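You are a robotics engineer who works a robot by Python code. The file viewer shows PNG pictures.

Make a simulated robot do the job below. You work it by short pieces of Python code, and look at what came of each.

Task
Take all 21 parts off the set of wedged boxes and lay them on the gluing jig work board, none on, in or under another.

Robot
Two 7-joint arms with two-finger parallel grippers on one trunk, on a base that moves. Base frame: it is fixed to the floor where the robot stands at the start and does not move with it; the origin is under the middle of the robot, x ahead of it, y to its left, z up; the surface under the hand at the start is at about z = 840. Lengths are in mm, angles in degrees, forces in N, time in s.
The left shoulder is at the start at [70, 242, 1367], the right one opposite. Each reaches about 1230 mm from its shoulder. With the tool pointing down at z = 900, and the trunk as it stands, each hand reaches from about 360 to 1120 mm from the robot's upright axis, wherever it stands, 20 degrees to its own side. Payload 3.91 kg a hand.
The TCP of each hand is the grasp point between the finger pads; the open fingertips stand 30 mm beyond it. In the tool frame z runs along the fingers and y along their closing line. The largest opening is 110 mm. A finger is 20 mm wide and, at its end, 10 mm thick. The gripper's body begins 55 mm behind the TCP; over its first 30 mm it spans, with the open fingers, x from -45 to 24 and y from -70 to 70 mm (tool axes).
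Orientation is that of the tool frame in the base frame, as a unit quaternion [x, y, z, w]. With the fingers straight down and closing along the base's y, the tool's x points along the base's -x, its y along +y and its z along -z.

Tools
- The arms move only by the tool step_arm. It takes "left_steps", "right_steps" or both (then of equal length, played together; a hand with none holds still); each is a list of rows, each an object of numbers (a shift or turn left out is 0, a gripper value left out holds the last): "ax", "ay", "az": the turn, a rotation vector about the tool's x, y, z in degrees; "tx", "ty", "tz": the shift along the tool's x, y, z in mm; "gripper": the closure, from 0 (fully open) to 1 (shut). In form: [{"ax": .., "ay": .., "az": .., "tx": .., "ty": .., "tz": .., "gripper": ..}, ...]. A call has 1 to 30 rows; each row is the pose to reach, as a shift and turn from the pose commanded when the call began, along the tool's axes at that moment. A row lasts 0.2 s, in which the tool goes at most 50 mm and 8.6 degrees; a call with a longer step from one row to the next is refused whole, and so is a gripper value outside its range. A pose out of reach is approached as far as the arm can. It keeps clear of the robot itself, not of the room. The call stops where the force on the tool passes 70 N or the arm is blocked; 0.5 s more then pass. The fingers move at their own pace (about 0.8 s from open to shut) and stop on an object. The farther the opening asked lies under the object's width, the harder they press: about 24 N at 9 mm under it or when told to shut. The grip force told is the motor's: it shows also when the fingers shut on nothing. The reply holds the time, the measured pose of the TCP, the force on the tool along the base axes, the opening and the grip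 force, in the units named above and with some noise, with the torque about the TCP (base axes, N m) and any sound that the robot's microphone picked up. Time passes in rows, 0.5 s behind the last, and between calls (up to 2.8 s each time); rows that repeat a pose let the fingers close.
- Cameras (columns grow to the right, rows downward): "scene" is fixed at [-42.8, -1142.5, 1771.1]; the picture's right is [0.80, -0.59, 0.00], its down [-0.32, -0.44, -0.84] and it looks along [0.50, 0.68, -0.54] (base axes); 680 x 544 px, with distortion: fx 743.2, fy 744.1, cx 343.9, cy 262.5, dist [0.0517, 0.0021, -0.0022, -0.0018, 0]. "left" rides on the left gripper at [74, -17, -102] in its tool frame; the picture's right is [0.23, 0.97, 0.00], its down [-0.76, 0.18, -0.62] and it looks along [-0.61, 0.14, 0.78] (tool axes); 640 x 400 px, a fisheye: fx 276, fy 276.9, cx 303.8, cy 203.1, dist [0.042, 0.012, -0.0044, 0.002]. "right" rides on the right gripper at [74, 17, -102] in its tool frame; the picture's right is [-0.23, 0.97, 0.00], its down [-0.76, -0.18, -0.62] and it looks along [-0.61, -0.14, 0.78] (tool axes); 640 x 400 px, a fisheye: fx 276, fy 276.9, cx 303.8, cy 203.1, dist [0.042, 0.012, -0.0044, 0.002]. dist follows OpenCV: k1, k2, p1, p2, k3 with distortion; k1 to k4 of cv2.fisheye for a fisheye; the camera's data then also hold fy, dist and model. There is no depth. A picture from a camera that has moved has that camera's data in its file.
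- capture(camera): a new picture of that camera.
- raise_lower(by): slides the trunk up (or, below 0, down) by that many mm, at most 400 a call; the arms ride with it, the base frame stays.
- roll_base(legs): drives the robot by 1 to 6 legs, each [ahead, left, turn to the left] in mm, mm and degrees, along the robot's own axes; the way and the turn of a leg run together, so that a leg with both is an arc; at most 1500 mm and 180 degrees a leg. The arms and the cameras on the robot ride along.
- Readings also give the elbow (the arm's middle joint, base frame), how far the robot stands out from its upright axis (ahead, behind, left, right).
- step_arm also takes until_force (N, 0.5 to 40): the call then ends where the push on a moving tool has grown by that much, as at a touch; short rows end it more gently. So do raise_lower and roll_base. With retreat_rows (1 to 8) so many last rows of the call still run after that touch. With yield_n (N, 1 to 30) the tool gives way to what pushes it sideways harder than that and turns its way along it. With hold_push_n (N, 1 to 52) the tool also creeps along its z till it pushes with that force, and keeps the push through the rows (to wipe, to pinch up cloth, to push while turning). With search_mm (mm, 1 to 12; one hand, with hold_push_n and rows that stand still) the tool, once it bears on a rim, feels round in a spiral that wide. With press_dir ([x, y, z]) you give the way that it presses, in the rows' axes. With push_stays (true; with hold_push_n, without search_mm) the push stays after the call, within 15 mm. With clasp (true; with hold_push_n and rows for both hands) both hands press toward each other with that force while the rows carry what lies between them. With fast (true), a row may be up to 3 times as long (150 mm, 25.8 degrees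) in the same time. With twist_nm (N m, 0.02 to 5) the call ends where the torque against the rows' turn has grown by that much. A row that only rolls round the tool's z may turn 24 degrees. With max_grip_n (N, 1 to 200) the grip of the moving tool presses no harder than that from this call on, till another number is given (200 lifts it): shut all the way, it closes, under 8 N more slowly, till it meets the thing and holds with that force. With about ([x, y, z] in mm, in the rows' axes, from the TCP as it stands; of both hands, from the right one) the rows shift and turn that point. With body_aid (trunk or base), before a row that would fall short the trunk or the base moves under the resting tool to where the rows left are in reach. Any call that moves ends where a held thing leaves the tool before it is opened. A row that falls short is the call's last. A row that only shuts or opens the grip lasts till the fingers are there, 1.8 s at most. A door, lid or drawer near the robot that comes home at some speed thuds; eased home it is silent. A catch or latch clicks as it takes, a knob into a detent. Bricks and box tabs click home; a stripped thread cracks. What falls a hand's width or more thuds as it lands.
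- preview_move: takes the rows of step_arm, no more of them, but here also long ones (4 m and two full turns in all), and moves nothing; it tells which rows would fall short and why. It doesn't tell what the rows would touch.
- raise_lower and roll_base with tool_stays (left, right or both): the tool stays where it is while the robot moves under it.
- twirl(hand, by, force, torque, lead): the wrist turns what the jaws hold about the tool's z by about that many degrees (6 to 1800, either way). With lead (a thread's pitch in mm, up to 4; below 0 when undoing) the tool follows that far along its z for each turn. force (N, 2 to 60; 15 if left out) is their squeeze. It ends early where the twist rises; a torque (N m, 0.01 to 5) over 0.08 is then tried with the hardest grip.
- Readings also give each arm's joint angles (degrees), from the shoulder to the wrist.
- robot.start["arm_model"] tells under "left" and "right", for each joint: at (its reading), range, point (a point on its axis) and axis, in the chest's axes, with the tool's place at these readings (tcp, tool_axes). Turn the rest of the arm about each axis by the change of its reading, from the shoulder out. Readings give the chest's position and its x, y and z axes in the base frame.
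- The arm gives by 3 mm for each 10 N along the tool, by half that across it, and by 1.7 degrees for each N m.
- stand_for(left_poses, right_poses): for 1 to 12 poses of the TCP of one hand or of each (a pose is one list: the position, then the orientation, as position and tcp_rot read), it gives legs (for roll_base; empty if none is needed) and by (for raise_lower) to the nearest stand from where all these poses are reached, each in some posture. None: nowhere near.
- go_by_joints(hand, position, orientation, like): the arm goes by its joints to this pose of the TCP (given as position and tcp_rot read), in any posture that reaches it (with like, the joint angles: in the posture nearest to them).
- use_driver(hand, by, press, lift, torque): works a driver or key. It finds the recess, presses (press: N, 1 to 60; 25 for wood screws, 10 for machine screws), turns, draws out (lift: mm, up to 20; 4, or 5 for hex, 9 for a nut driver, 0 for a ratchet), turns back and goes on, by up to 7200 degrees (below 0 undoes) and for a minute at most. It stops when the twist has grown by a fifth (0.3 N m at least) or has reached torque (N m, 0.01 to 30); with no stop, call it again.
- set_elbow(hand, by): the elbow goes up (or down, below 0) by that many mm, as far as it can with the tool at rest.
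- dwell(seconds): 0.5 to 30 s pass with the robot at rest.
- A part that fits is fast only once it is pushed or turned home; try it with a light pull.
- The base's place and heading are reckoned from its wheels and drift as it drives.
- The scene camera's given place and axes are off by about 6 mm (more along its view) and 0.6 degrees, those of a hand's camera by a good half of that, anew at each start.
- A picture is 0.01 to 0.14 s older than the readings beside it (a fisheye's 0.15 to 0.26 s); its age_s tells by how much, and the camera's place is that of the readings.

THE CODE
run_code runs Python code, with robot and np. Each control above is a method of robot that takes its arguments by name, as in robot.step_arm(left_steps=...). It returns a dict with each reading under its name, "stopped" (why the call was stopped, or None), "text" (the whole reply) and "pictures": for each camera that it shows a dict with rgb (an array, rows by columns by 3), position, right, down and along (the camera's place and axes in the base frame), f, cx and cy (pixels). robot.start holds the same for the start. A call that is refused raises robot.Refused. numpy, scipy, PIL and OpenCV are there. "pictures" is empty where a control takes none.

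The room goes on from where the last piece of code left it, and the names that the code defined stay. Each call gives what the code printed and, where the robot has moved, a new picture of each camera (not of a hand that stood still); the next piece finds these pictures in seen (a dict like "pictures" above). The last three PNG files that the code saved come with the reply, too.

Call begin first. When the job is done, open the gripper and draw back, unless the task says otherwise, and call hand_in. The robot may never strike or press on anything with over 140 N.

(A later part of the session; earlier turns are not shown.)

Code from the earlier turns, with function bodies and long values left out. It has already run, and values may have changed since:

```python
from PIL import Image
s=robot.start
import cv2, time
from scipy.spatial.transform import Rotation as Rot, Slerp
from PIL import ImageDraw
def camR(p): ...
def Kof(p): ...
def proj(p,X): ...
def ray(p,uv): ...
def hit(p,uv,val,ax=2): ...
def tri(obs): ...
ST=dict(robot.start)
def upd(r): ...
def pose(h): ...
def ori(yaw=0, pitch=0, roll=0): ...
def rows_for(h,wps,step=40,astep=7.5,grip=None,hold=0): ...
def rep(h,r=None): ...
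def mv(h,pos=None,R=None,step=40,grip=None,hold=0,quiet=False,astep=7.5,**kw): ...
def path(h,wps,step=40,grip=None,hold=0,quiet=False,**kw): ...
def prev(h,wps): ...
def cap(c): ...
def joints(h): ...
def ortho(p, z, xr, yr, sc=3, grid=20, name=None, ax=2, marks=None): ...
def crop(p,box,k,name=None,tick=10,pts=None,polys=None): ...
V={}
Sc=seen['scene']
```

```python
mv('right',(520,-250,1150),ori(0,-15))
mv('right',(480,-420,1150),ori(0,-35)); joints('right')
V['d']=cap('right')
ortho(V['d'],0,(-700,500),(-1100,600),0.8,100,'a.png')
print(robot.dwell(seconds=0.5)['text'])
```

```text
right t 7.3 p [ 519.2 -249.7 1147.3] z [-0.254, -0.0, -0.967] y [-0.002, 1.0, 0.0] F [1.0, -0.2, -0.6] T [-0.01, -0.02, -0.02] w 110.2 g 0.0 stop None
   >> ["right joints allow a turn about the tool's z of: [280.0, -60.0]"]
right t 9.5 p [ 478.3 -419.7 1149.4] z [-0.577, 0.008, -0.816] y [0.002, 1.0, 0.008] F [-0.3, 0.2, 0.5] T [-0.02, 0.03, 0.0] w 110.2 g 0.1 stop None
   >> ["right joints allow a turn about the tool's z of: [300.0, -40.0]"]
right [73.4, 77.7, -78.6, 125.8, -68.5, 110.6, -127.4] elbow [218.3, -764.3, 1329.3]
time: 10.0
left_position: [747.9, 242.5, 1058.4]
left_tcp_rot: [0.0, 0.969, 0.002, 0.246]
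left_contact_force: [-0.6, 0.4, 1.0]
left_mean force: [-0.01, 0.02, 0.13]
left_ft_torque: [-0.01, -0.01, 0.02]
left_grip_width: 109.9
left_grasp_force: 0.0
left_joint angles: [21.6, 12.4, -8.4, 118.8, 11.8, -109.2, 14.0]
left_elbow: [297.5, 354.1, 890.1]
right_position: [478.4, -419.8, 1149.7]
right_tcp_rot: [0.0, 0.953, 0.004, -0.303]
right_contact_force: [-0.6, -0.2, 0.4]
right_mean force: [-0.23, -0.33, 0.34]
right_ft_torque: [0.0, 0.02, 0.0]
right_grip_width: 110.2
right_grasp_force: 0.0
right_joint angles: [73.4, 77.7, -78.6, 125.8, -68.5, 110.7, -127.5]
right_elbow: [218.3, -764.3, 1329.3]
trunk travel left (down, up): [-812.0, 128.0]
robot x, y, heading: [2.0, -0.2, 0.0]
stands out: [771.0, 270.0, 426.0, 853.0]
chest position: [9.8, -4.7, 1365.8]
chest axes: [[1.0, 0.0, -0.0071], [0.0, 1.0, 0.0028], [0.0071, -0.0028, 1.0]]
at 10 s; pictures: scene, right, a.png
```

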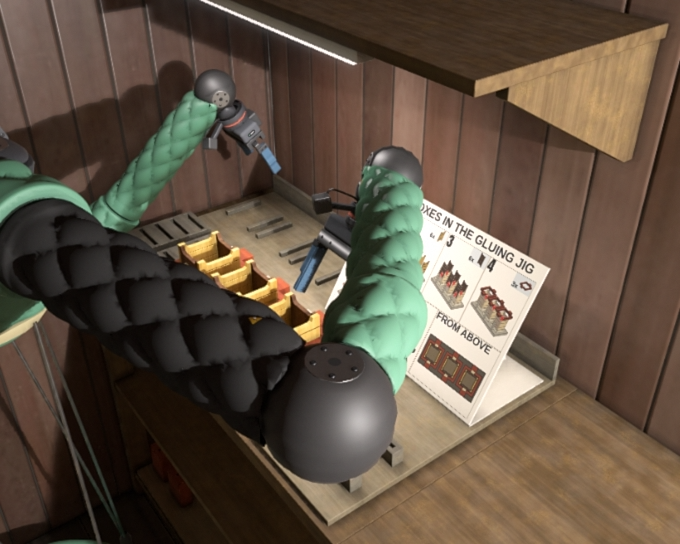

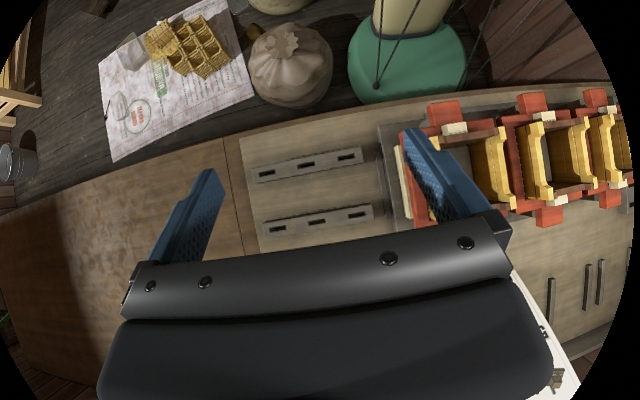

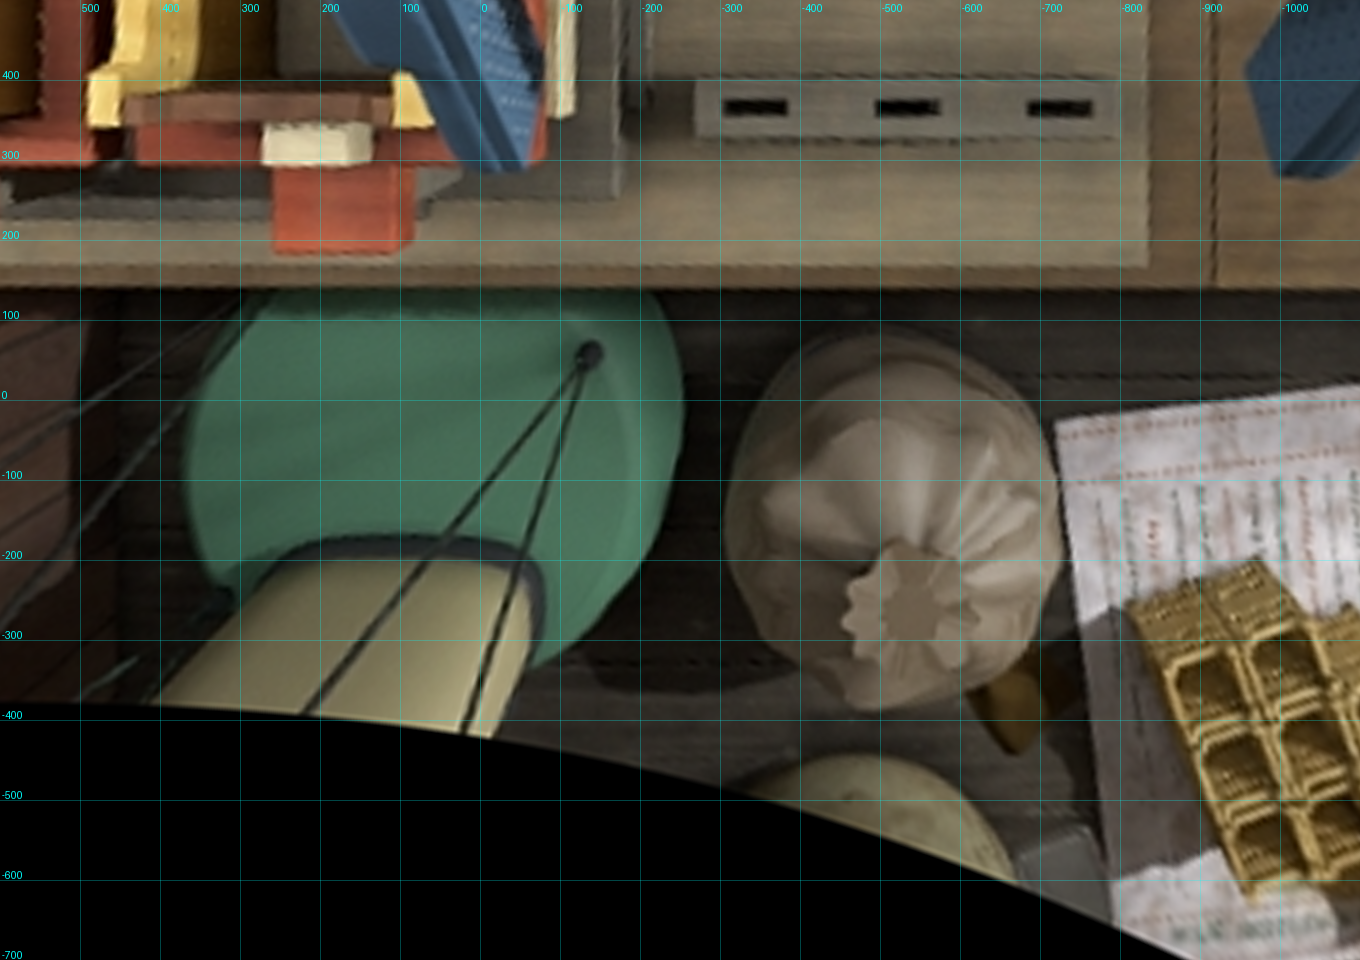

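```python
AM=s['arm_model']
def fk(h,q,dz=0):
    m=AM[h]; R=np.eye(3); t=np.zeros(3); pts=[]
    for i in range(7):
        pt=np.array(m['point'][i]); ax=np.array(m['axis'][i]); ax=ax/np.linalg.norm(ax)
        pts.append(R@pt+t)
        Ri=Rot.from_rotvec(ax*np.radians(q[i]-m['at'][i])).as_matrix()
        t=t+R@(pt-Ri@pt); R=R@Ri
    C=np.array(ST['chest axes']).T; c=np.array(ST['chest position'])+[0,0,dz]
    tcp=C@(R@np.array(m['tcp'])+t)+c
    Rt=C@R@np.array(m['tool_axes']).T
    return tcp,Rot.from_matrix(Rt),np.array([C@p+c for p in pts])
for h in('left','right'):
    p,R,pts=fk(h,ST[h+'_joint angles']); print(h,p,R.as_quat().round(3).tolist(),pose(h)[0],pts[3],pts[5])
q0=np.array(ST['left_joint angles'])
W=[q0,[21,6,-5,119,5,-109,10],[0,6,-5,130,5,-105,10],[-28,6,-3,135,3,-100,5],[-33,6,0,110,0,-80,0],[-27,6,0,75,0,-50,0]]
for a,b in zip(W[:-1],W[1:]):
    for u in (0.5,1):
        q=np.array(a)*(1-u)+np.array(b)*u
        p,R,pts=fk('left',q,100); print(q,'tcp',p,'elb',pts[3],'wr',pts[5],'z',R.apply([0,0,1]).round(2).tolist())
```

```text
left [ 739.9  242.3 1063.4] [0.0, 0.968, -0.0, 0.25] [ 748.   242.4 1058.2] [298.8 352.1 888.1] [ 647.9  242.4 1229.7]
right [ 469.7 -418.3 1154.6] [0.001, 0.954, 0.003, -0.299] [ 478.3 -419.7 1149.4] [ 215.9 -764.5 1330.3] [ 578.1 -419.6 1310.7]
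[  21.3    9.2   -6.7  118.9    8.4 -109.1   12. ] tcp [ 741.9  238.  1165.7] elb [298.3 323.5 982.1] wr [ 647.3  237.6 1330.5] z [0.5, 0.0, -0.87]
[  21.    6.   -5.  119.    5. -109.   10.] tcp [ 742.9  234.4 1167. ] elb [297.1 294.6 977.5] wr [ 646.5  233.2 1330.7] z [0.51, 0.01, -0.86]
[  10.5    6.    -5.   124.5    5.  -107.    10. ] tcp [ 670.1  229.  1097. ] elb [204.2 294.6 944.3] wr [ 582.6  230.7 1265.7] z [0.46, -0.01, -0.89]
[   0    6   -5  130    5 -105   10] tcp [ 589.6  224.  1042.8] elb [106.7 294.6 928.5] wr [ 511.3  228.7 1215.8] z [0.41, -0.03, -0.91]
[ -14.     6.    -4.   132.5    4.  -102.5    7.5] tcp [480.7 233.4 954.1] elb [-24.5 295.3 935.5] wr [ 429.8  235.5 1137.1] z [0.27, -0.01, -0.96]
[ -28    6   -3  135    3 -100    5] tcp [358.1 242.9 893. ] elb [-150.1  295.9  974.1] wr [ 335.8  242.  1081.6] z [0.12, 0.0, -0.99]
[-30.5   6.   -1.5 122.5   1.5 -90.    2.5] tcp [334.2 269.9 773.1] elb [-171.3  296.9  984.2] wr [327.5 260.6 962.7] z [0.03, 0.05, -1.0]
[-33   6   0 110   0 -80   0] tcp [276.4 301.  657.4] elb [-192.1  297.8  995.3] wr [285.7 283.7 846.4] z [-0.05, 0.09, -0.99]
[-30.    6.    0.   92.5   0.  -65.    0. ] tcp [251.1 317.3 530.1] elb [-167.   297.8  982.2] wr [258.8 299.5 719.1] z [-0.04, 0.09, -0.99]
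[-27   6   0  75   0 -50   0] tcp [199.4 333.4 420.8] elb [-141.4  297.8  970.5] wr [205.4 315.2 609.9] z [-0.03, 0.1, -0.99]
at 10 s; pictures: none, as the robot has not moved
```

```python
def goj(h,q):
    # keep the model's present offset
    p,R,_=fk(h,q); p1,R1,_=fk(h,ST[h+'_joint angles']); pm,Rm=pose(h)
    p=p+(pm-p1)
    r=upd(robot.go_by_joints(hand=h,position=p.tolist(),orientation=R.as_quat().tolist(),like=[float(x) for x in q]))
    rep(h,r); joints(h); return r
r=upd(robot.set_elbow(hand='left',by=-12)); rep('left',r); joints('left')
mv('right',(520,-400,1070),ori(0,-15)); joints('right')
```

```text
left t 10.8 p [ 748.4  239.7 1057.7] z [0.477, 0.001, -0.879] y [0.001, 1.0, 0.002] F [0.9, -0.7, -0.4] T [0.01, -0.02, 0.02] w 109.9 g 0.0 stop None
left [21.0, 7.1, -4.6, 118.8, 7.0, -110.1, 8.0] elbow [297.6, 306.3, 880.1]
right t 12.0 p [ 522.1 -400.  1071.2] z [-0.26, -0.004, -0.966] y [-0.001, 1.0, -0.004] F [0.6, -0.1, -0.5] T [-0.02, 0.0, 0.01] w 110.2 g 0.0 stop None
   >> ["right joints allow a turn about the tool's z of: [300.0, -40.0]"]
right [68.0, 76.5, -79.1, 127.7, -89.3, 94.2, -128.8] elbow [220.0, -759.5, 1312.1]
at 12 s; pictures: scene, right
```

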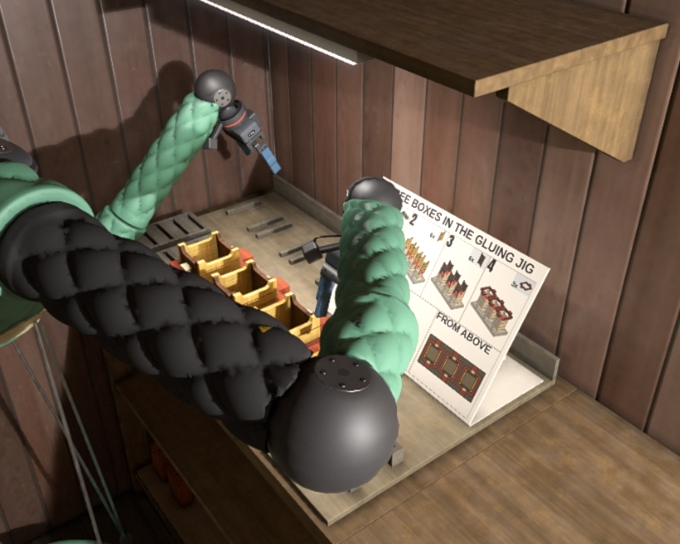

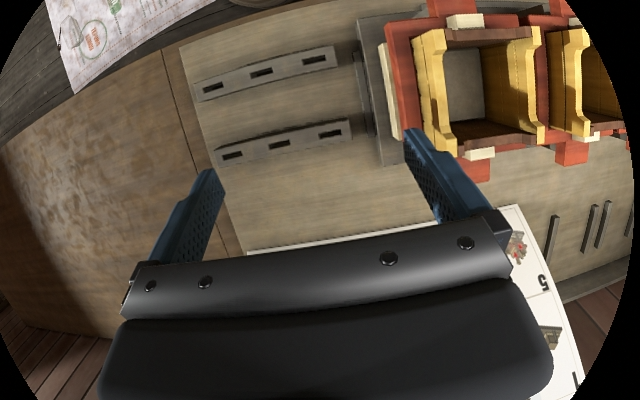

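```python
V['e']=cap('right')
r=upd(robot.raise_lower(by=90)); rep('right',r); joints('right'); print(ST['chest position'])
goj('left',[8,7,-5,127,5,-110,6])
```

```text
right t 13.6 p [ 521.3 -401.1 1160.3] z [-0.258, -0.002, -0.966] y [-0.0, 1.0, -0.002] F [-0.4, -0.2, 0.8] T [0.02, 0.01, -0.02] w 110.2 g 0.0 stop None
right [69.4, 76.7, -80.8, 127.7, -89.1, 93.7, -128.9] elbow [225.4, -760.1, 1406.9]
[10.8, -3.6, 1456.1]
left t 15.2 p [ 745.2  225.5 1157.9] z [0.532, 0.013, -0.846] y [0.021, 0.999, 0.029] F [0.0, 0.0, 0.2] T [0.01, -0.01, 0.03] w 109.9 g 0.0 stop stopped (left hand): the arm was blocked (forearm on something outside); the commanded pose is now the measured one
   >> ['the left forearm leant on something, up to 52 N', 'stops so far: 1', 'stopped (left hand): the arm was blocked (forearm on something outside); the commanded pose is now the measured one']
left [21.9, 14.8, -11.9, 120.5, 11.9, -106.6, 16.3] elbow [300.3, 374.6, 983.9]
at 15 s; pictures: scene, right, left
```

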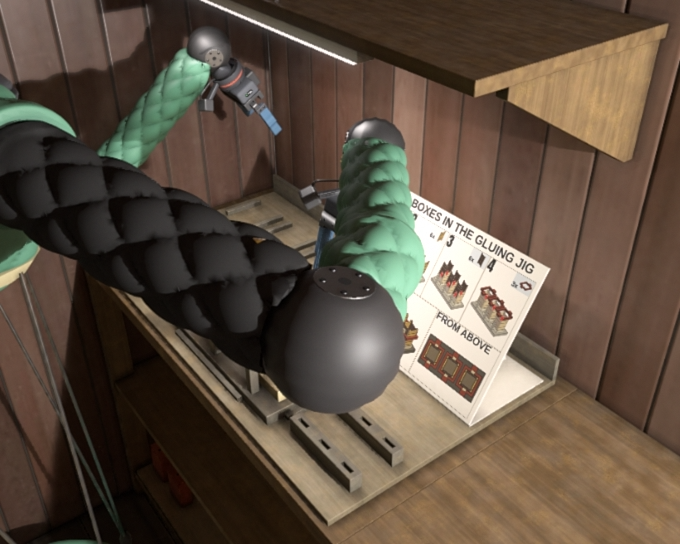

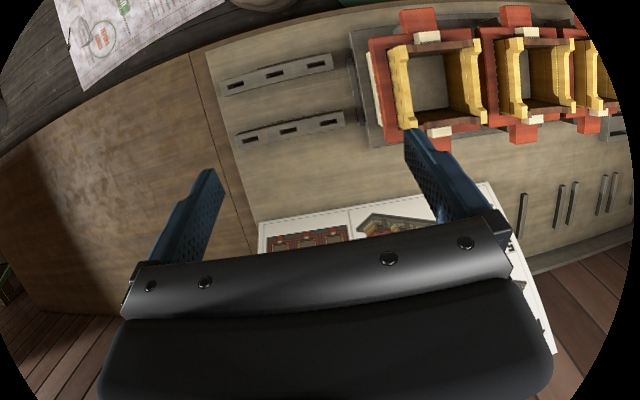

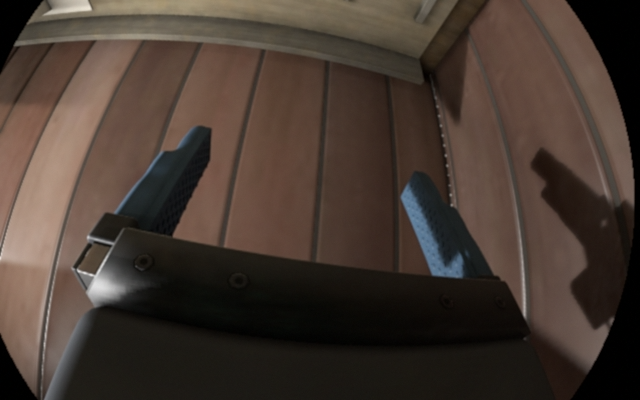

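```python
r=upd(robot.set_elbow(hand='left',by=-20)); rep('left',r); joints('left')
r=upd(robot.dwell(seconds=0.5)); rep('left',r); joints('left')
r=robot.preview_move(left_steps=rows_for('left',[((735,200,1170),ori(0,38))]))
print({k:v for k,v in r.items() if k!='pictures'})
```

```text
left t 16.4 p [ 747.4  227.  1159. ] z [0.531, 0.011, -0.847] y [0.021, 0.999, 0.027] F [-0.6, -0.3, 0.3] T [0.02, -0.01, -0.01] w 109.9 g 0.0 stop None
   >> ['the left forearm leant on something, up to 12 N', 'stops so far: 1']
left [20.5, 6.8, -6.1, 120.5, 5.1, -107.9, 7.2] elbow [293.1, 302.6, 966.5]
left t 16.9 p [ 746.8  225.5 1159.1] z [0.531, 0.011, -0.847] y [0.021, 0.999, 0.027] F [0.5, -0.3, 0.1] T [0.0, -0.02, 0.0] w 109.9 g 0.1 stop None
   >> ['stops so far: 1']
left [20.5, 6.8, -6.3, 120.5, 5.0, -107.8, 7.3] elbow [293.1, 302.6, 966.5]
{'stopped': None, 'text': 'every row is in reach', 'every row is in reach': ''}
at 17 s; pictures: scene
```

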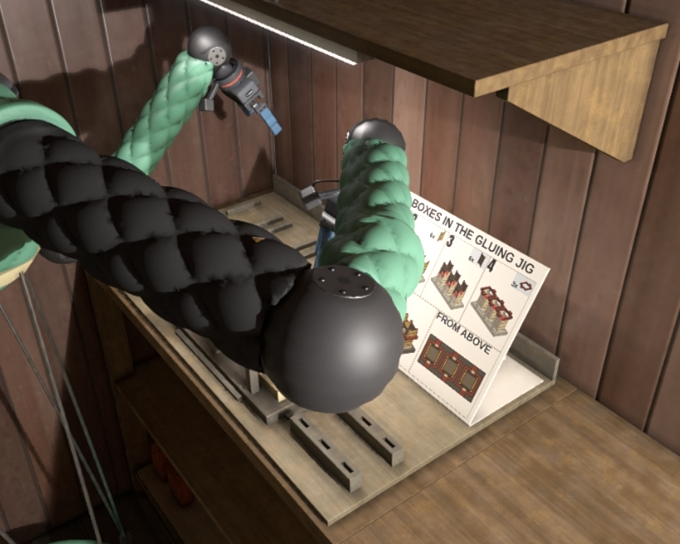

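```python
def wrist(h):
    p,R=pose(h); return p-190*R.apply([0,0,1])
def mvw(h,w,R,**kw):
    return mv(h,np.array(w)+190*R.apply([0,0,1]),R,**kw)
w=wrist('left'); print(w)
mvw('left',w+[-5,-8,0],ori(0,38)); joints('left')
```

```text
[ 646.   223.3 1320.1]
left t 18.2 p [ 757.1  217.8 1172.1] z [0.615, -0.003, -0.789] y [-0.001, 1.0, -0.004] F [0.5, -0.7, 0.7] T [0.01, 0.01, -0.01] w 109.9 g 0.0 stop None
   >> ["left joints allow a turn about the tool's z of: [240.0, -40.0]", 'stops so far: 1']
left [20.1, 5.8, -6.1, 121.3, 3.9, -102.5, 8.8] elbow [292.2, 293.7, 964.9]
at 18 s; pictures: scene, left
```

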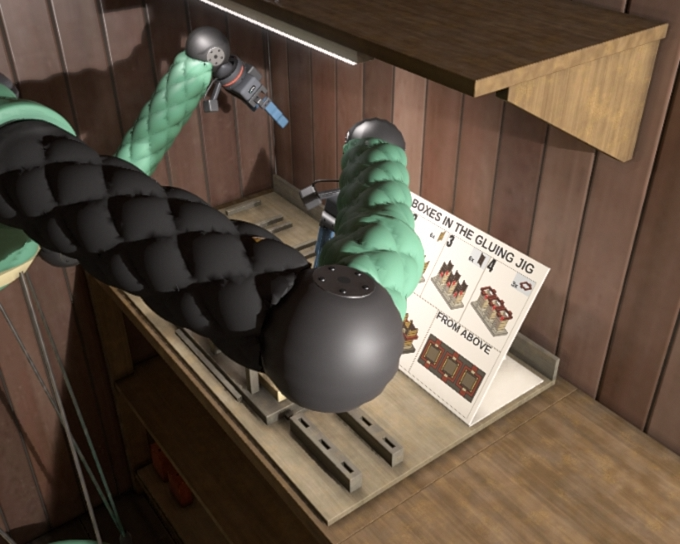

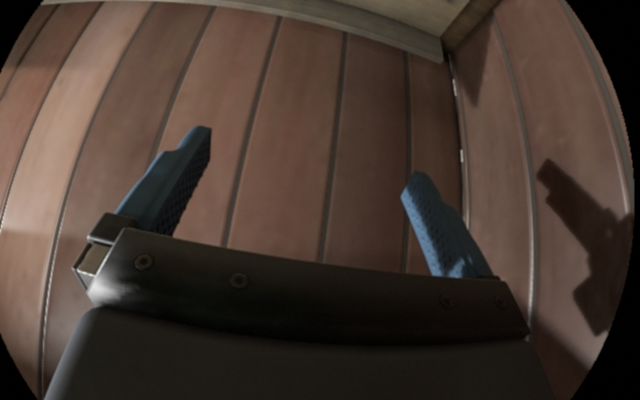

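```python
def left_creep(wps,n_each):
    w0=wrist('left'); z=pose('left')[1].apply([0,0,1]); p0=np.degrees(np.arctan2(z[0],-z[2]))
    for (w1,p1),n in zip(wps,n_each):
        w1=np.array(w1,float)
        for i in range(1,n+1):
            r=mvw('left',w0+(w1-w0)*i/n,ori(0,p0+(p1-p0)*i/n),step=20,quiet=True)
            print(pose('left')[0],end=' '); joints('left')
            if r['stopped'] or ST['left_elbow'][1]>330 or 'leant' in r['text']:
                print(r['text']); return False
        w0,p0=w1,p1
    return True
left_creep([((510,220,1220),38),((400,230,1150),25)],[5,4])
```

```text
[ 728.8  216.9 1150.1] left [16.3, 6.2, -6.5, 124.0, 3.2, -101.0, 9.1] elbow [257.0, 294.9, 953.1]
[ 706.3  220.3 1131.7] left [12.9, 6.5, -6.2, 126.0, 3.4, -100.0, 9.2] elbow [224.8, 299.3, 942.8]
[ 678.5  219.4 1111.9] left [8.9, 6.7, -6.4, 128.3, 2.9, -98.4, 9.6] elbow [190.6, 303.9, 932.8]
[ 653.6  219.8 1091. ] left [4.8, 7.4, -6.6, 130.1, 2.6, -95.9, 9.4] elbow [152.0, 303.7, 924.4]
[ 626.   218.3 1070.8] left [0.7, 7.3, -6.6, 132.0, 1.8, -93.7, 10.3] elbow [114.0, 307.1, 922.6]
[ 591.1  224.  1046.9] left [-3.5, 8.0, -6.3, 133.6, 2.3, -94.7, 10.1] elbow [74.4, 313.5, 921.2]
[ 556.6  225.5 1022.3] left [-7.7, 8.3, -6.2, 135.1, 2.7, -94.8, 10.3] elbow [36.6, 319.0, 923.4]
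[516.  227.9 999.5] left [-12.5, 8.3, -5.7, 136.8, 2.8, -94.8, 10.1] elbow [-13.3, 316.7, 925.8]
[480.6 228.6 977.9] left [-16.5, 8.8, -5.8, 137.6, 2.5, -95.3, 10.3] elbow [-48.7, 322.1, 935.0]
at 28 s; pictures: scene, left
```

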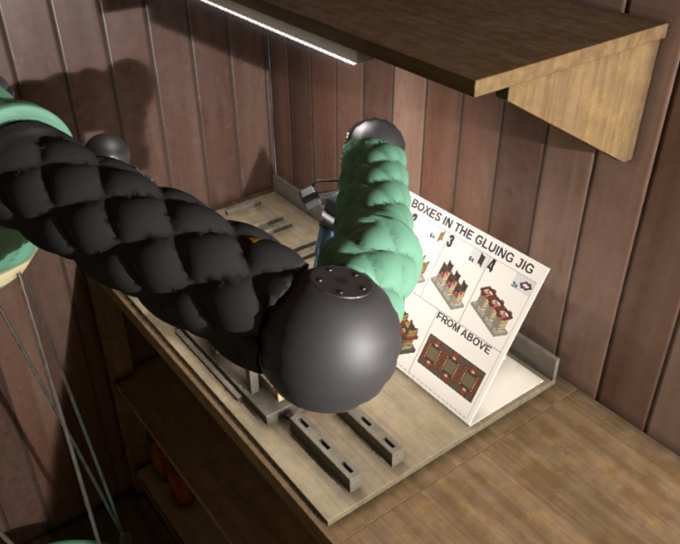

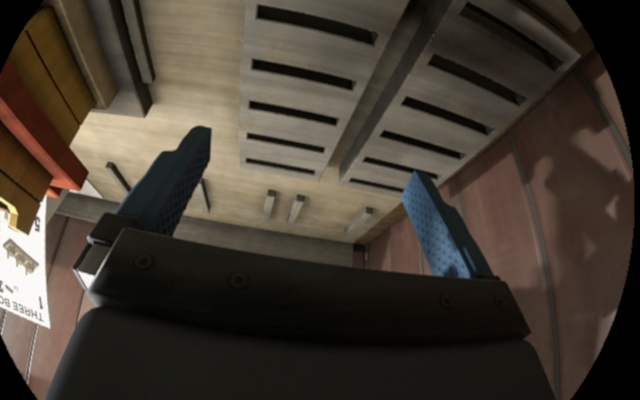

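```python
V['L1']=seen['left']
r=upd(robot.set_elbow(hand='left',by=-5)); rep('left',r); joints('left')
left_creep([((340,230,1120),13),((290,232,1090),3)],[3,3])
```

```text
left t 28.5 p [480.9 228.8 978.1] z [0.42, 0.005, -0.908] y [0.001, 1.0, 0.006] F [-0.2, 0.3, -0.4] T [0.0, 0.0, 0.01] w 109.9 g 0.1 stop None
   >> ['stops so far: 1']
left [-16.5, 8.8, -5.8, 137.7, 2.6, -95.4, 10.3] elbow [-48.7, 322.1, 935.0]
[447.4 229.8 963. ] left [-19.6, 8.8, -5.7, 138.5, 3.3, -96.9, 10.5] elbow [-76.6, 321.0, 940.4]
[416.  229.9 947.5] left [-22.6, 9.0, -5.8, 139.1, 3.4, -98.5, 10.7] elbow [-104.7, 322.4, 951.2]
[381.8 228.  934.4] left [-25.8, 8.9, -5.9, 139.7, 3.3, -99.9, 11.2] elbow [-129.4, 324.6, 957.5]
[355.3 230.8 923.5] left [-28.4, 9.3, -5.8, 140.1, 3.7, -101.1, 11.1] elbow [-147.6, 325.0, 971.9]
[327.  232.7 911.4] left [-31.1, 9.4, -5.4, 140.1, 4.5, -101.7, 11.2] elbow [-175.4, 330.3, 979.8]
time: 32.9
left_position: [327.0, 232.7, 911.4]
left_tcp_rot: [-0.002, 0.998, -0.002, 0.055]
left_contact_force: [-0.2, 0.1, 0.3]
left_ft_torque: [0.01, 0.01, 0.01]
left_grip_width: 109.9
left_grasp_force: 0.0
left_joint angles: [-31.1, 9.4, -5.4, 140.1, 4.5, -101.7, 11.2]
left_elbow: [-175.4, 330.3, 979.8]
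right_position: [521.1, -400.9, 1161.7]
right_tcp_rot: [0.0, 0.992, -0.001, -0.13]
right_contact_force: [0.1, 0.3, -0.1]
right_ft_torque: [0.02, 0.01, 0.02]
right_grip_width: 110.2
right_grasp_force: 0.1
right_joint angles: [69.4, 76.3, -80.9, 127.1, -89.1, 93.9, -129.1]
right_elbow: [224.6, -762.3, 1404.1]
left joints allow a turn about the tool's z of: [250.0, -30.0]
trunk travel left (down, up): [-902.0, 38.0]
robot x, y, heading: [2.0, -0.2, 0.0]
stands out: [635.0, 270.0, 394.0, 849.0]
chest position: [4.1, -4.7, 1457.9]
chest axes: [[1.0, -0.0001, -0.0031], [0.0001, 1.0, 0.0028], [0.0031, -0.0028, 1.0]]
stops so far: 1
at 33 s; pictures: scene, left
```

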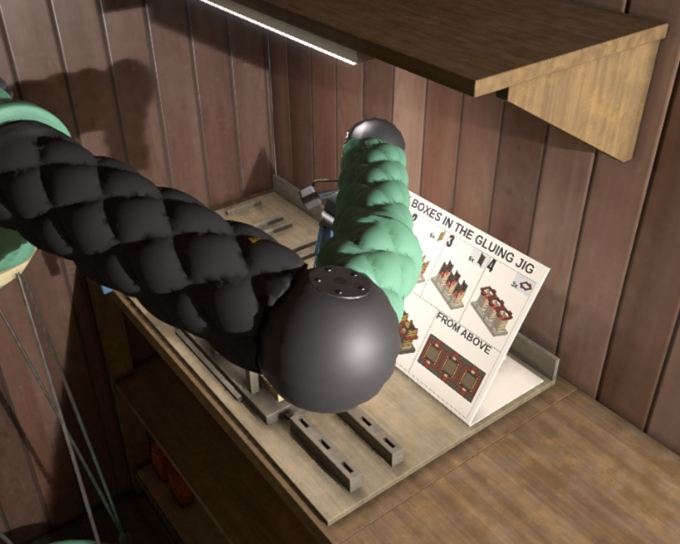

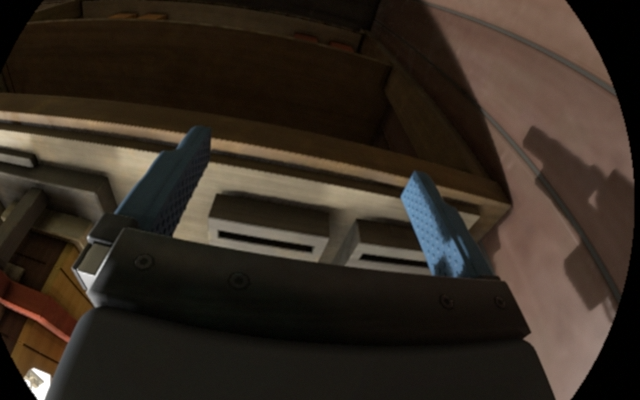

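```python
def left_creep(wps,n_each,lim=342):
    w0=wrist('left'); z=pose('left')[1].apply([0,0,1]); p0=np.degrees(np.arctan2(z[0],-z[2]))
    for (w1,p1),n in zip(wps,n_each):
        w1=np.array(w1,float)
        for i in range(1,n+1):
            r=mvw('left',w0+(w1-w0)*i/n,ori(0,p0+(p1-p0)*i/n),step=20,quiet=True)
            print(pose('left')[0],ST['stands out'],end=' '); joints('left')
            if r['stopped'] or ST['left_elbow'][1]>lim or 'leant' in r['text']:
                print(r['text']); return False
        w0,p0=w1,p1
    return True
left_creep([((280,235,1030),0),((255,245,900),0),((240,250,790),0)],[3,4,3])
```

```text
[313.7 233.8 887.9] [635.0, 270.0, 396.0, 849.0] left [-32.7, 9.6, -5.8, 138.2, 4.2, -100.2, 11.1] elbow [-185.6, 330.9, 987.8]
[294.5 232.8 862. ] [635.0, 286.0, 397.0, 849.0] left [-34.8, 9.7, -6.0, 136.2, 4.0, -98.2, 11.1] elbow [-203.1, 329.0, 998.7]
[279.5 236.8 838.5] [635.0, 295.0, 398.0, 849.0] left [-35.9, 9.8, -5.6, 134.1, 5.0, -97.3, 10.9] elbow [-213.1, 330.6, 1006.5]
[274.4 236.7 809.4] [635.0, 305.0, 399.0, 849.0] left [-37.0, 9.9, -5.9, 131.2, 4.3, -92.6, 10.9] elbow [-223.2, 331.8, 1011.2]
[267.8 239.4 776. ] [635.0, 308.0, 399.0, 849.0] left [-37.4, 9.9, -5.9, 127.3, 4.3, -88.9, 10.8] elbow [-224.8, 332.3, 1010.3]
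[260.4 244.8 742.5] [635.0, 311.0, 396.0, 849.0] left [-37.9, 9.6, -5.6, 123.6, 4.2, -84.9, 10.1] elbow [-228.8, 331.8, 1012.9]
[257.4 243.8 709.5] [635.0, 311.0, 397.0, 849.0] left [-37.8, 9.6, -6.0, 119.8, 4.2, -80.8, 9.7] elbow [-229.0, 328.7, 1010.1]
[248.8 246.8 672.8] [635.0, 309.0, 395.0, 849.0] left [-37.5, 9.4, -6.0, 115.3, 4.1, -76.6, 9.7] elbow [-228.2, 326.0, 1012.7]
[244.1 246.6 636.3] [635.0, 301.0, 391.0, 849.0] left [-36.5, 9.0, -6.4, 110.6, 3.5, -73.4, 9.7] elbow [-221.3, 323.1, 1003.5]
[240.3 250.5 601. ] [635.0, 293.0, 393.0, 849.0] left [-35.5, 9.2, -6.5, 105.8, 4.3, -69.1, 9.0] elbow [-209.4, 321.1, 1000.4]
at 41 s; pictures: scene, left
```

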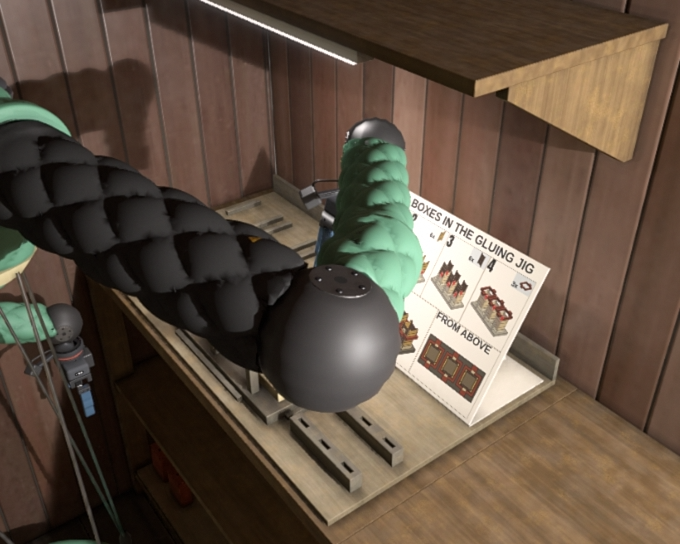

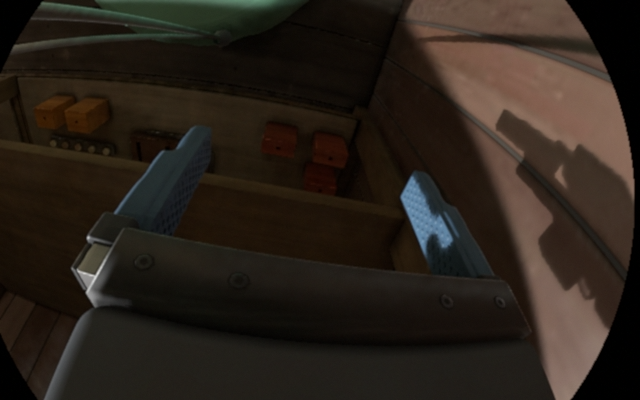

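```python
def capv(name=None):
    robot.dwell(seconds=0.5)
    p=dict(cap('right')); p['tcp']=pose('right'); p['w']=ST['right_grip_width']
    if name: V[name]=p
    return p
def R_(pos=None,R=None,**kw):
    r=mv('right',pos,R,quiet=True,**kw)
    p,Rr=pose('right'); e=ST['right_elbow']
    yv=Rr.apply([0,1,0]); zv=Rr.apply([0,0,1])
    print('p',p,'yaw %.1f'%np.degrees(np.arctan2(-yv[0],yv[1])),'z',zv[:2].round(3).tolist(),'F',ST['right_contact_force'],'w',ST['right_grip_width'],'g',ST['right_grasp_force'],'elb',np.round(e).tolist(),'q',np.round(ST['right_joint angles']).astype(int).tolist())
    ex=[l for l in r['text'].split('\n') if not l.startswith(('time','left_','right_','trunk travel','robot x','stands out','chest','stops so far','right joints allow'))]
    if ex: print('  >>',ex)
    return r
R_((510,-430,1060),ori(0,-15))
r=upd(robot.set_elbow(hand='right',by=-110)); joints('right')
capv('w0')
R_((490,-450,1010),ori(0,-10)); capv('w1')
R_((480,-480,1030),ori(-90,-10)); capv('w2')
```

```text
p [ 510.  -431.3 1059.2] yaw 0.0 z [-0.26, -0.002] F [-0.8, -0.3, 0.1] w 110.2 g 0.0 elb [209.0, -761.0, 1388.0] q [61, 77, -84, 123, -97, 86, -133]
right [20.9, 70.4, -37.2, 123.3, -103.2, 98.9, -135.9] elbow [172.6, -742.6, 1279.3]
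p [ 489.  -449.5 1008.9] yaw 0.2 z [-0.179, -0.002] F [0.4, -0.1, 0.1] w 110.2 g 0.1 elb [140.0, -756.0, 1299.0] q [15, 74, -38, 124, -109, 88, -138]
p [ 480.2 -479.3 1031.3] yaw -90.0 z [0.0, 0.18] F [0.4, -0.2, 0.0] w 110.2 g 0.0 elb [103.0, -781.0, 1410.0] q [4, 87, -32, 126, -102, 62, -53]
at 50 s; pictures: scene, right
```

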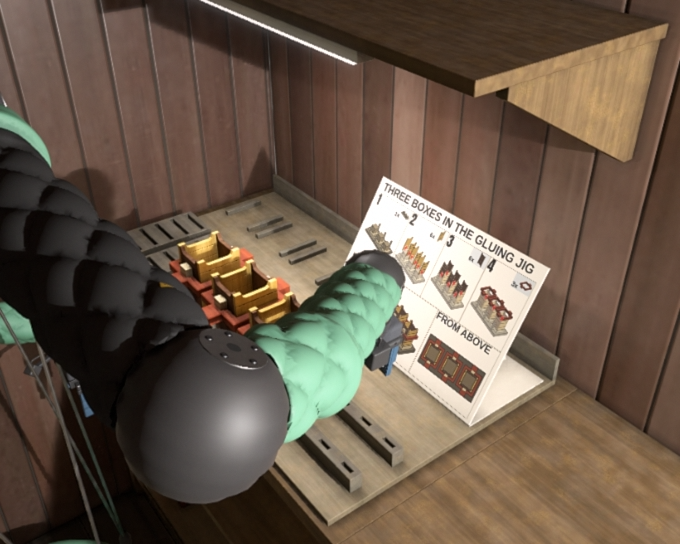

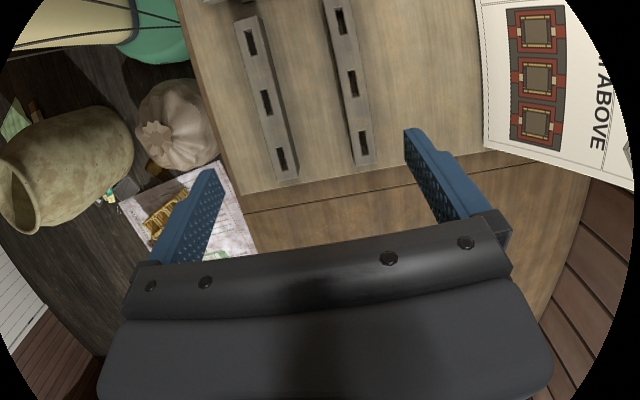

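```python
R_((480,-440,1060),ori(-90,0)); capv('w3')
R_((480,-450,1030),ori(-180,-5)); capv('w4')
R_((480,-430,1040),ori(-265,-5)); capv('w5')
R_((500,-440,1040),ori(-135,0)); capv('w6')
R_((480,-450,1000),ori(-45,-5)); capv('w7')
R_((470,-450,960),ori(0,0)); capv('w8')
ims=[ortho(V['w%d'%i],866,(405,565),(-550,-345),2.4,20) for i in range(9)]
def sheet(ims,nc,name):
    w=max(i.size[0] for i in ims);h=max(i.size[1] for i in ims);nr=-(-len(ims)//nc)
    S=Image.new('RGB',(w*nc,h*nr))
    for k,i in enumerate(ims): S.paste(i,((k%nc)*w,(k//nc)*h))
    S.save(name)
sheet(ims,3,'a.png')
```

```text
p [ 480.6 -440.1 1058.8] yaw -90.0 z [0.003, -0.003] F [0.7, -0.4, 0.3] w 110.2 g 0.2 elb [121.0, -773.0, 1350.0] q [9, 80, -32, 132, -113, 80, -43]
p [ 481.1 -448.8 1031.2] yaw 179.9 z [0.086, 0.004] F [-0.7, -0.6, -0.1] w 110.2 g 0.0 elb [99.0, -769.0, 1343.0] q [-2, 80, -24, 131, -120, 74, 47]
p [ 478.5 -432.6 1039.2] yaw 94.9 z [0.011, -0.091] F [0.9, -0.5, 0.1] w 110.2 g 0.1 elb [90.0, -736.0, 1227.0] q [-4, 67, -15, 132, -124, 96, 129]
p [ 500.5 -438.5 1039.6] yaw -134.6 z [0.0, 0.0] F [0.0, -0.1, 0.6] w 110.2 g 0.1 elb [125.0, -761.0, 1309.0] q [9, 76, -31, 129, -115, 83, 0]
p [ 480.7 -450.4 1001.8] yaw -45.2 z [-0.065, 0.062] F [0.6, -0.3, -1.0] w 110.2 g 0.0 elb [122.0, -770.0, 1333.0] q [11, 79, -38, 126, -111, 76, -92]
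p [ 469.2 -449.5  958.9] yaw -0.1 z [-0.002, -0.002] F [0.5, 0.0, 0.3] w 110.2 g 0.0 elb [125.0, -765.0, 1322.0] q [11, 78, -44, 126, -120, 72, -133]
at 68 s; pictures: scene, right, a.png
```

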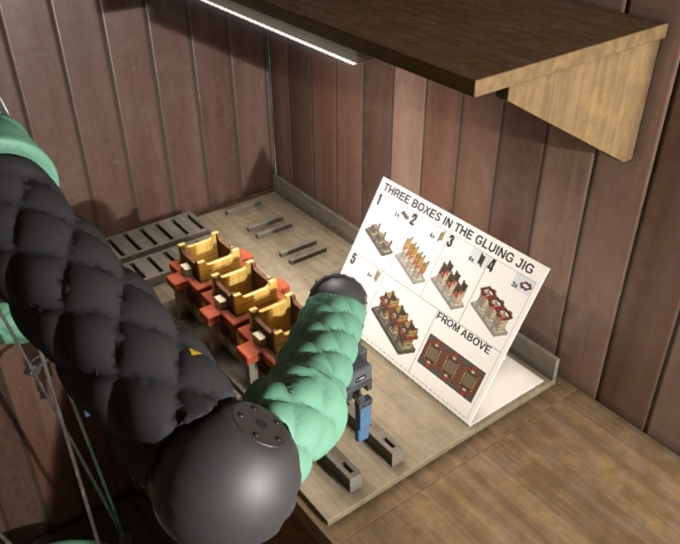

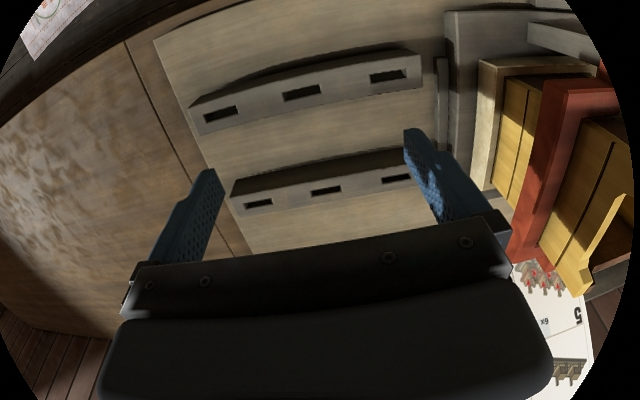

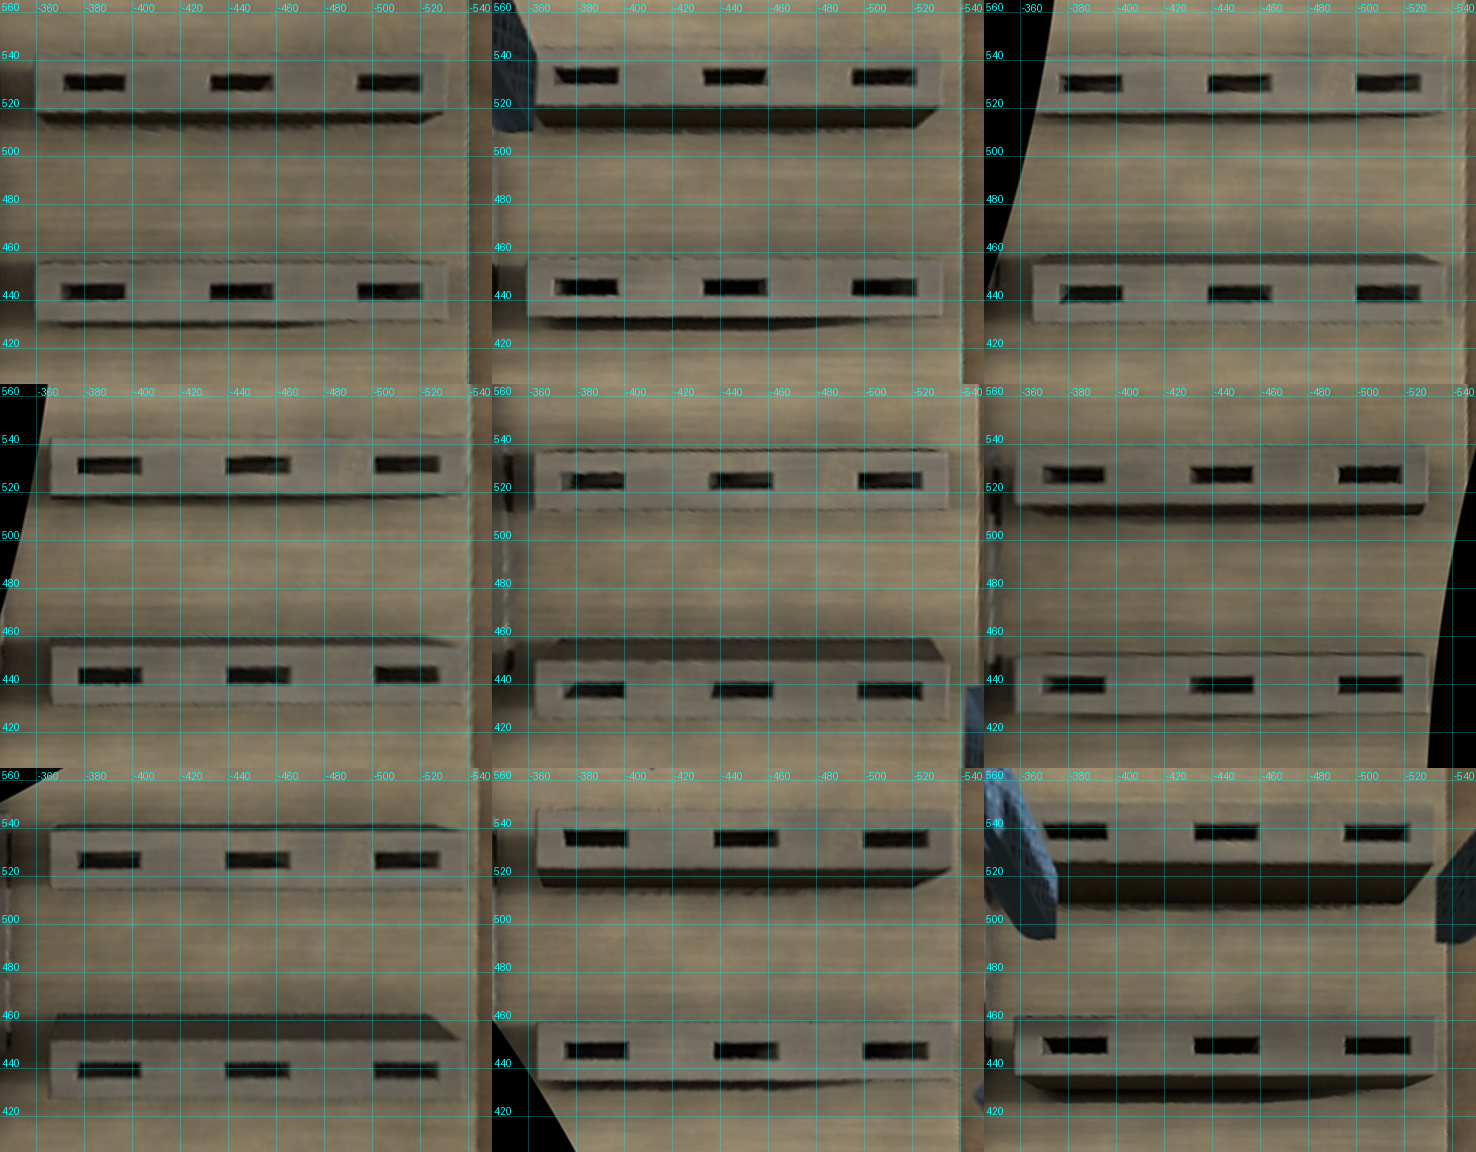

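```python
from scipy.optimize import least_squares
from scipy import ndimage as ndi
def samp(p,X):
    uv=proj(p,X); g=p.get('gray')
    if g is None: g=p['gray']=p['rgb'].astype(np.float32).mean(2)
    return ndi.map_coordinates(g,[uv[...,1],uv[...,0]],order=3,mode='nearest')
def slot_fit(p,c,z,lx,ly,rng=6,frac=0.3):
    # dark rectangle lx by ly near c on plane z -> centre and size from the edges' steepest points
    h=0.2; xs=np.arange(-lx/2-rng-3,lx/2+rng+3,h); ys=np.arange(-ly/2-rng-3,ly/2+rng+3,h)
    A,B=np.meshgrid(c[0]+xs,c[1]+ys,indexing='ij'); G=samp(p,np.stack([A,B,np.full_like(A,z)],-1))
    M=ndi.uniform_filter(G,(int(lx/h),int(ly/h)),mode='nearest')*2-ndi.uniform_filter(G,(int((lx+4)/h),int((ly+4)/h)),mode='nearest')*1.6
    ok=(np.abs(xs)[:,None]<=rng)&(np.abs(ys)[None]<=rng); M[~ok]=1e9
    i,j=np.unravel_index(M.argmin(),M.shape); x0,y0=xs[i],ys[j]
    def edge(prof,t,t0,sg):
        d=ndi.gaussian_filter1d(prof,2.5,order=1)*sg; m=np.abs(t-t0)<2.2; k=np.where(m)[0][d[m].argmax()]
        w=np.clip(d-0.5*d[k],0,None)*(np.abs(t-t[k])<1.8); return (w*t).sum()/w.sum()
    px=G[:,np.abs(ys-y0)<ly*frac].mean(1); py=G[np.abs(xs-x0)<lx*frac].mean(0)
    xa,xb=edge(px,xs,x0-lx/2,-1),edge(px,xs,x0+lx/2,1); ya,yb=edge(py,ys,y0-ly/2,-1),edge(py,ys,y0+ly/2,1)
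    return np.array([c[0]+(xa+xb)/2,c[1]+(ya+yb)/2,z]),xb-xa,yb-ya
def corr(p,d):
    q=dict(p); R=camR(p); q['position']=p['position']+R@d[:3]; R2=R@Rot.from_rotvec(np.radians(d[3:6])).as_matrix()
    q['right'],q['down'],q['along']=R2.T; return q
WS0=[(x,y) for x in(442,530) for y in(-387,-448,-510)]
obs=[]
for i in range(9):
    p=V['w%d'%i]; out=[]
    for k,c in enumerate(WS0):
        if i==8 and k==3: continue
        X,a,b=slot_fit(p,c,866,7,26.5,rng=9); obs.append(('w%d'%i,k,proj(p,X))); out.append((X[:2].round(1).tolist(),round(a,1),round(b,1)))
    print(i,[ (o[0],float(o[1]),float(o[2])) for o in out])
def res(v):
    d=v[:6]; z=v[6]; P=v[7:].reshape(-1,2); r=[]
    C={n:corr(V[n],d) for n in set(o[0] for o in obs)}
    for n,k,uv in obs: r+=list(hit(C[n],uv,z)[:2]-P[k])
    return np.r_[np.array(r)/0.5,d[:3]/3,d[3:]/0.35]
sol=least_squares(res,np.r_[np.zeros(6),866,np.ravel(WS0)])
np.set_printoptions(precision=2)
print(sol.x[:7],sol.x[7:].reshape(-1,2)); rr=sol.fun[:-6].reshape(-1,2)*0.5
for i in range(9): print(i,rr[[o[0]=='w%d'%i for o in obs]].mean(0),rr[[o[0]=='w%d'%i for o in obs]].std(0))
print(np.sqrt(np.diag(np.linalg.inv(sol.jac.T@sol.jac)))[:9])
for i in range(9):
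    p=V['w%d'%i]; t,R=p['tcp']; print(R.inv().apply(p['position']-t),R.inv().apply(p['along'])*100)
```

```text
0 [([443.3, -383.9], 6.8, 26.5), ([443.4, -445.7], 6.6, 26.2), ([443.4, -507.3], 6.8, 26.6), ([530.5, -384.4], 6.7, 25.5), ([530.5, -445.8], 6.7, 26.3), ([530.3, -507.4], 6.7, 26.7)]
1 [([445.3, -384.1], 6.7, 26.3), ([445.2, -446.4], 6.7, 26.3), ([445.2, -508.6], 6.8, 26.9), ([533.3, -384.7], 6.6, 25.9), ([533.0, -446.1], 6.7, 25.6), ([532.8, -508.4], 6.6, 26.8)]
2 [([442.5, -389.7], 6.8, 25.9), ([442.6, -451.5], 6.7, 26.4), ([442.6, -513.4], 6.9, 26.5), ([530.2, -389.7], 7.0, 25.7), ([530.1, -451.5], 6.9, 26.3), ([530.1, -513.5], 7.0, 26.8)]
3 [([443.3, -391.0], 6.7, 26.4), ([443.6, -452.8], 6.7, 26.3), ([443.8, -514.4], 6.9, 26.7), ([530.9, -390.7], 6.9, 26.7), ([531.2, -452.6], 7.1, 26.7), ([531.4, -514.7], 6.8, 27.1)]
4 [([437.4, -387.6], 6.5, 25.4), ([437.4, -449.5], 6.5, 24.9), ([437.1, -510.8], 6.6, 26.8), ([524.4, -387.2], 6.7, 26.4), ([524.6, -448.7], 6.7, 26.6), ([524.7, -510.9], 6.9, 26.7)]
5 [([439.6, -382.4], 7.1, 26.0), ([439.5, -444.0], 6.9, 26.3), ([439.6, -506.2], 6.7, 26.4), ([527.0, -382.3], 6.9, 25.8), ([527.0, -444.0], 6.7, 25.6), ([527.2, -506.0], 6.9, 25.9)]
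6 [([439.1, -390.6], 6.4, 26.0), ([439.1, -452.3], 6.4, 26.6), ([438.9, -514.2], 6.6, 26.5), ([526.5, -390.7], 6.9, 25.5), ([526.5, -452.4], 6.8, 26.6), ([526.5, -514.6], 6.8, 26.8)]
7 [([447.1, -388.7], 6.9, 26.0), ([447.1, -450.9], 6.7, 26.7), ([447.1, -513.2], 6.9, 26.9), ([535.6, -388.5], 6.8, 26.1), ([535.5, -451.0], 6.7, 26.9), ([535.2, -513.3], 6.9, 27.0)]
8 [([449.3, -383.0], 6.6, 26.6), ([449.3, -446.3], 6.9, 27.1), ([449.2, -509.1], 7.0, 27.2), ([538.1, -445.8], 6.6, 26.2), ([537.8, -508.7], 6.6, 26.7)]
[ -2.88  -4.62  -5.32  -1.    -0.01   0.1  877.24] [[ 442.78 -387.57]
 [ 442.68 -447.72]
 [ 442.54 -507.94]
 [ 527.89 -387.74]
 [ 527.93 -447.68]
 [ 527.85 -508.16]]
0 [-0.45  0.59] [0.1  0.17]
1 [-0.4  -0.31] [0.18 0.09]
2 [-0.77 -0.72] [0.13 0.1 ]
3 [ 0.14 -0.02] [0.16 0.18]
4 [0.22 0.34] [0.12 0.31]
5 [-0.09 -0.2 ] [0.22 0.16]
6 [0.32 0.43] [0.23 0.09]
7 [ 0.93 -0.46] [0.19 0.3 ]
8 [0.12 0.42] [0.24 0.07]
[0.69 0.85 1.43 0.14 0.18 0.23 0.84 0.37 0.36]
[  73.49   18.68 -101.66] [-60.5  -14.06  78.37]
[  73.39   17.04 -103.04] [-60.72 -14.13  78.18]
[  73.11   17.7  -100.97] [-60.85 -13.94  78.13]
[  74.71   17.09 -101.66] [-60.78 -14.23  78.12]
[  73.7    16.94 -101.21] [-60.63 -13.75  78.33]
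[  73.69   16.97 -101.2 ] [-60.78 -14.32  78.11]
[  75.39   17.82 -103.1 ] [-60.59 -14.54  78.21]
[  73.93   18.62 -101.83] [-60.77 -14.28  78.12]
[  72.94   18.25 -102.29] [-60.62 -14.41  78.22]
at 68 s; pictures: none, as the robot has not moved
```

```python
def capv(name=None,n=8,settle=True):
    if settle: upd(robot.dwell(seconds=0.5))
    ps=[];T=[];Q=[]
    for i in range(n):
        r=robot.capture(camera='right'); ps.append(r['pictures']['right'])
        if 'right_position' in r: T.append(r['right_position']);Q.append(r['right_tcp_rot'])
    p=dict(ps[0])
    for k in('position','right','down','along'): p[k]=np.mean([q[k] for q in ps],0)
    p['rgb']=np.mean([q['rgb'] for q in ps],0).round().astype(np.uint8)
    p['sd']=np.std([q['position'] for q in ps],0); p['w']=ST['right_grip_width']
    p['keys']=list(r.keys()); p['tcp']=pose('right')
    if name: V[name]=p
    return p
t0=time.time(); p=capv('w8'); print(time.time()-t0,p['sd'],p['keys'],ST['time'])
L=[upd(robot.dwell(seconds=0.5)) for i in range(6)]
print(np.array([l['right_position'] for l in L]),[l['right_tcp_rot'] for l in L],[l['time'] for l in L],p['position'])
```

```text
10.161675214767456 [0. 0. 0.] ['stopped', 'text', 'taken', 'pictures'] 68.4
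[[ 469.2 -449.4  959. ]
 [ 469.2 -449.4  959. ]
 [ 469.2 -449.4  959. ]
 [ 469.2 -449.4  959. ]
 [ 469.2 -449.4  959. ]
 [ 469.2 -449.4  959. ]] [[0.002, 1.0, 0.0, -0.001], [0.002, 1.0, 0.0, -0.001], [0.002, 1.0, 0.0, -0.001], [0.002, 1.0, 0.0, -0.001], [0.002, 1.0, 0.0, -0.001], [0.002, 1.0, 0.0, -0.001]] [68.9, 69.5, 70.0, 70.5, 71.0, 71.5] [ 396.5 -430.9 1061.3]
at 71 s; pictures: scene
```

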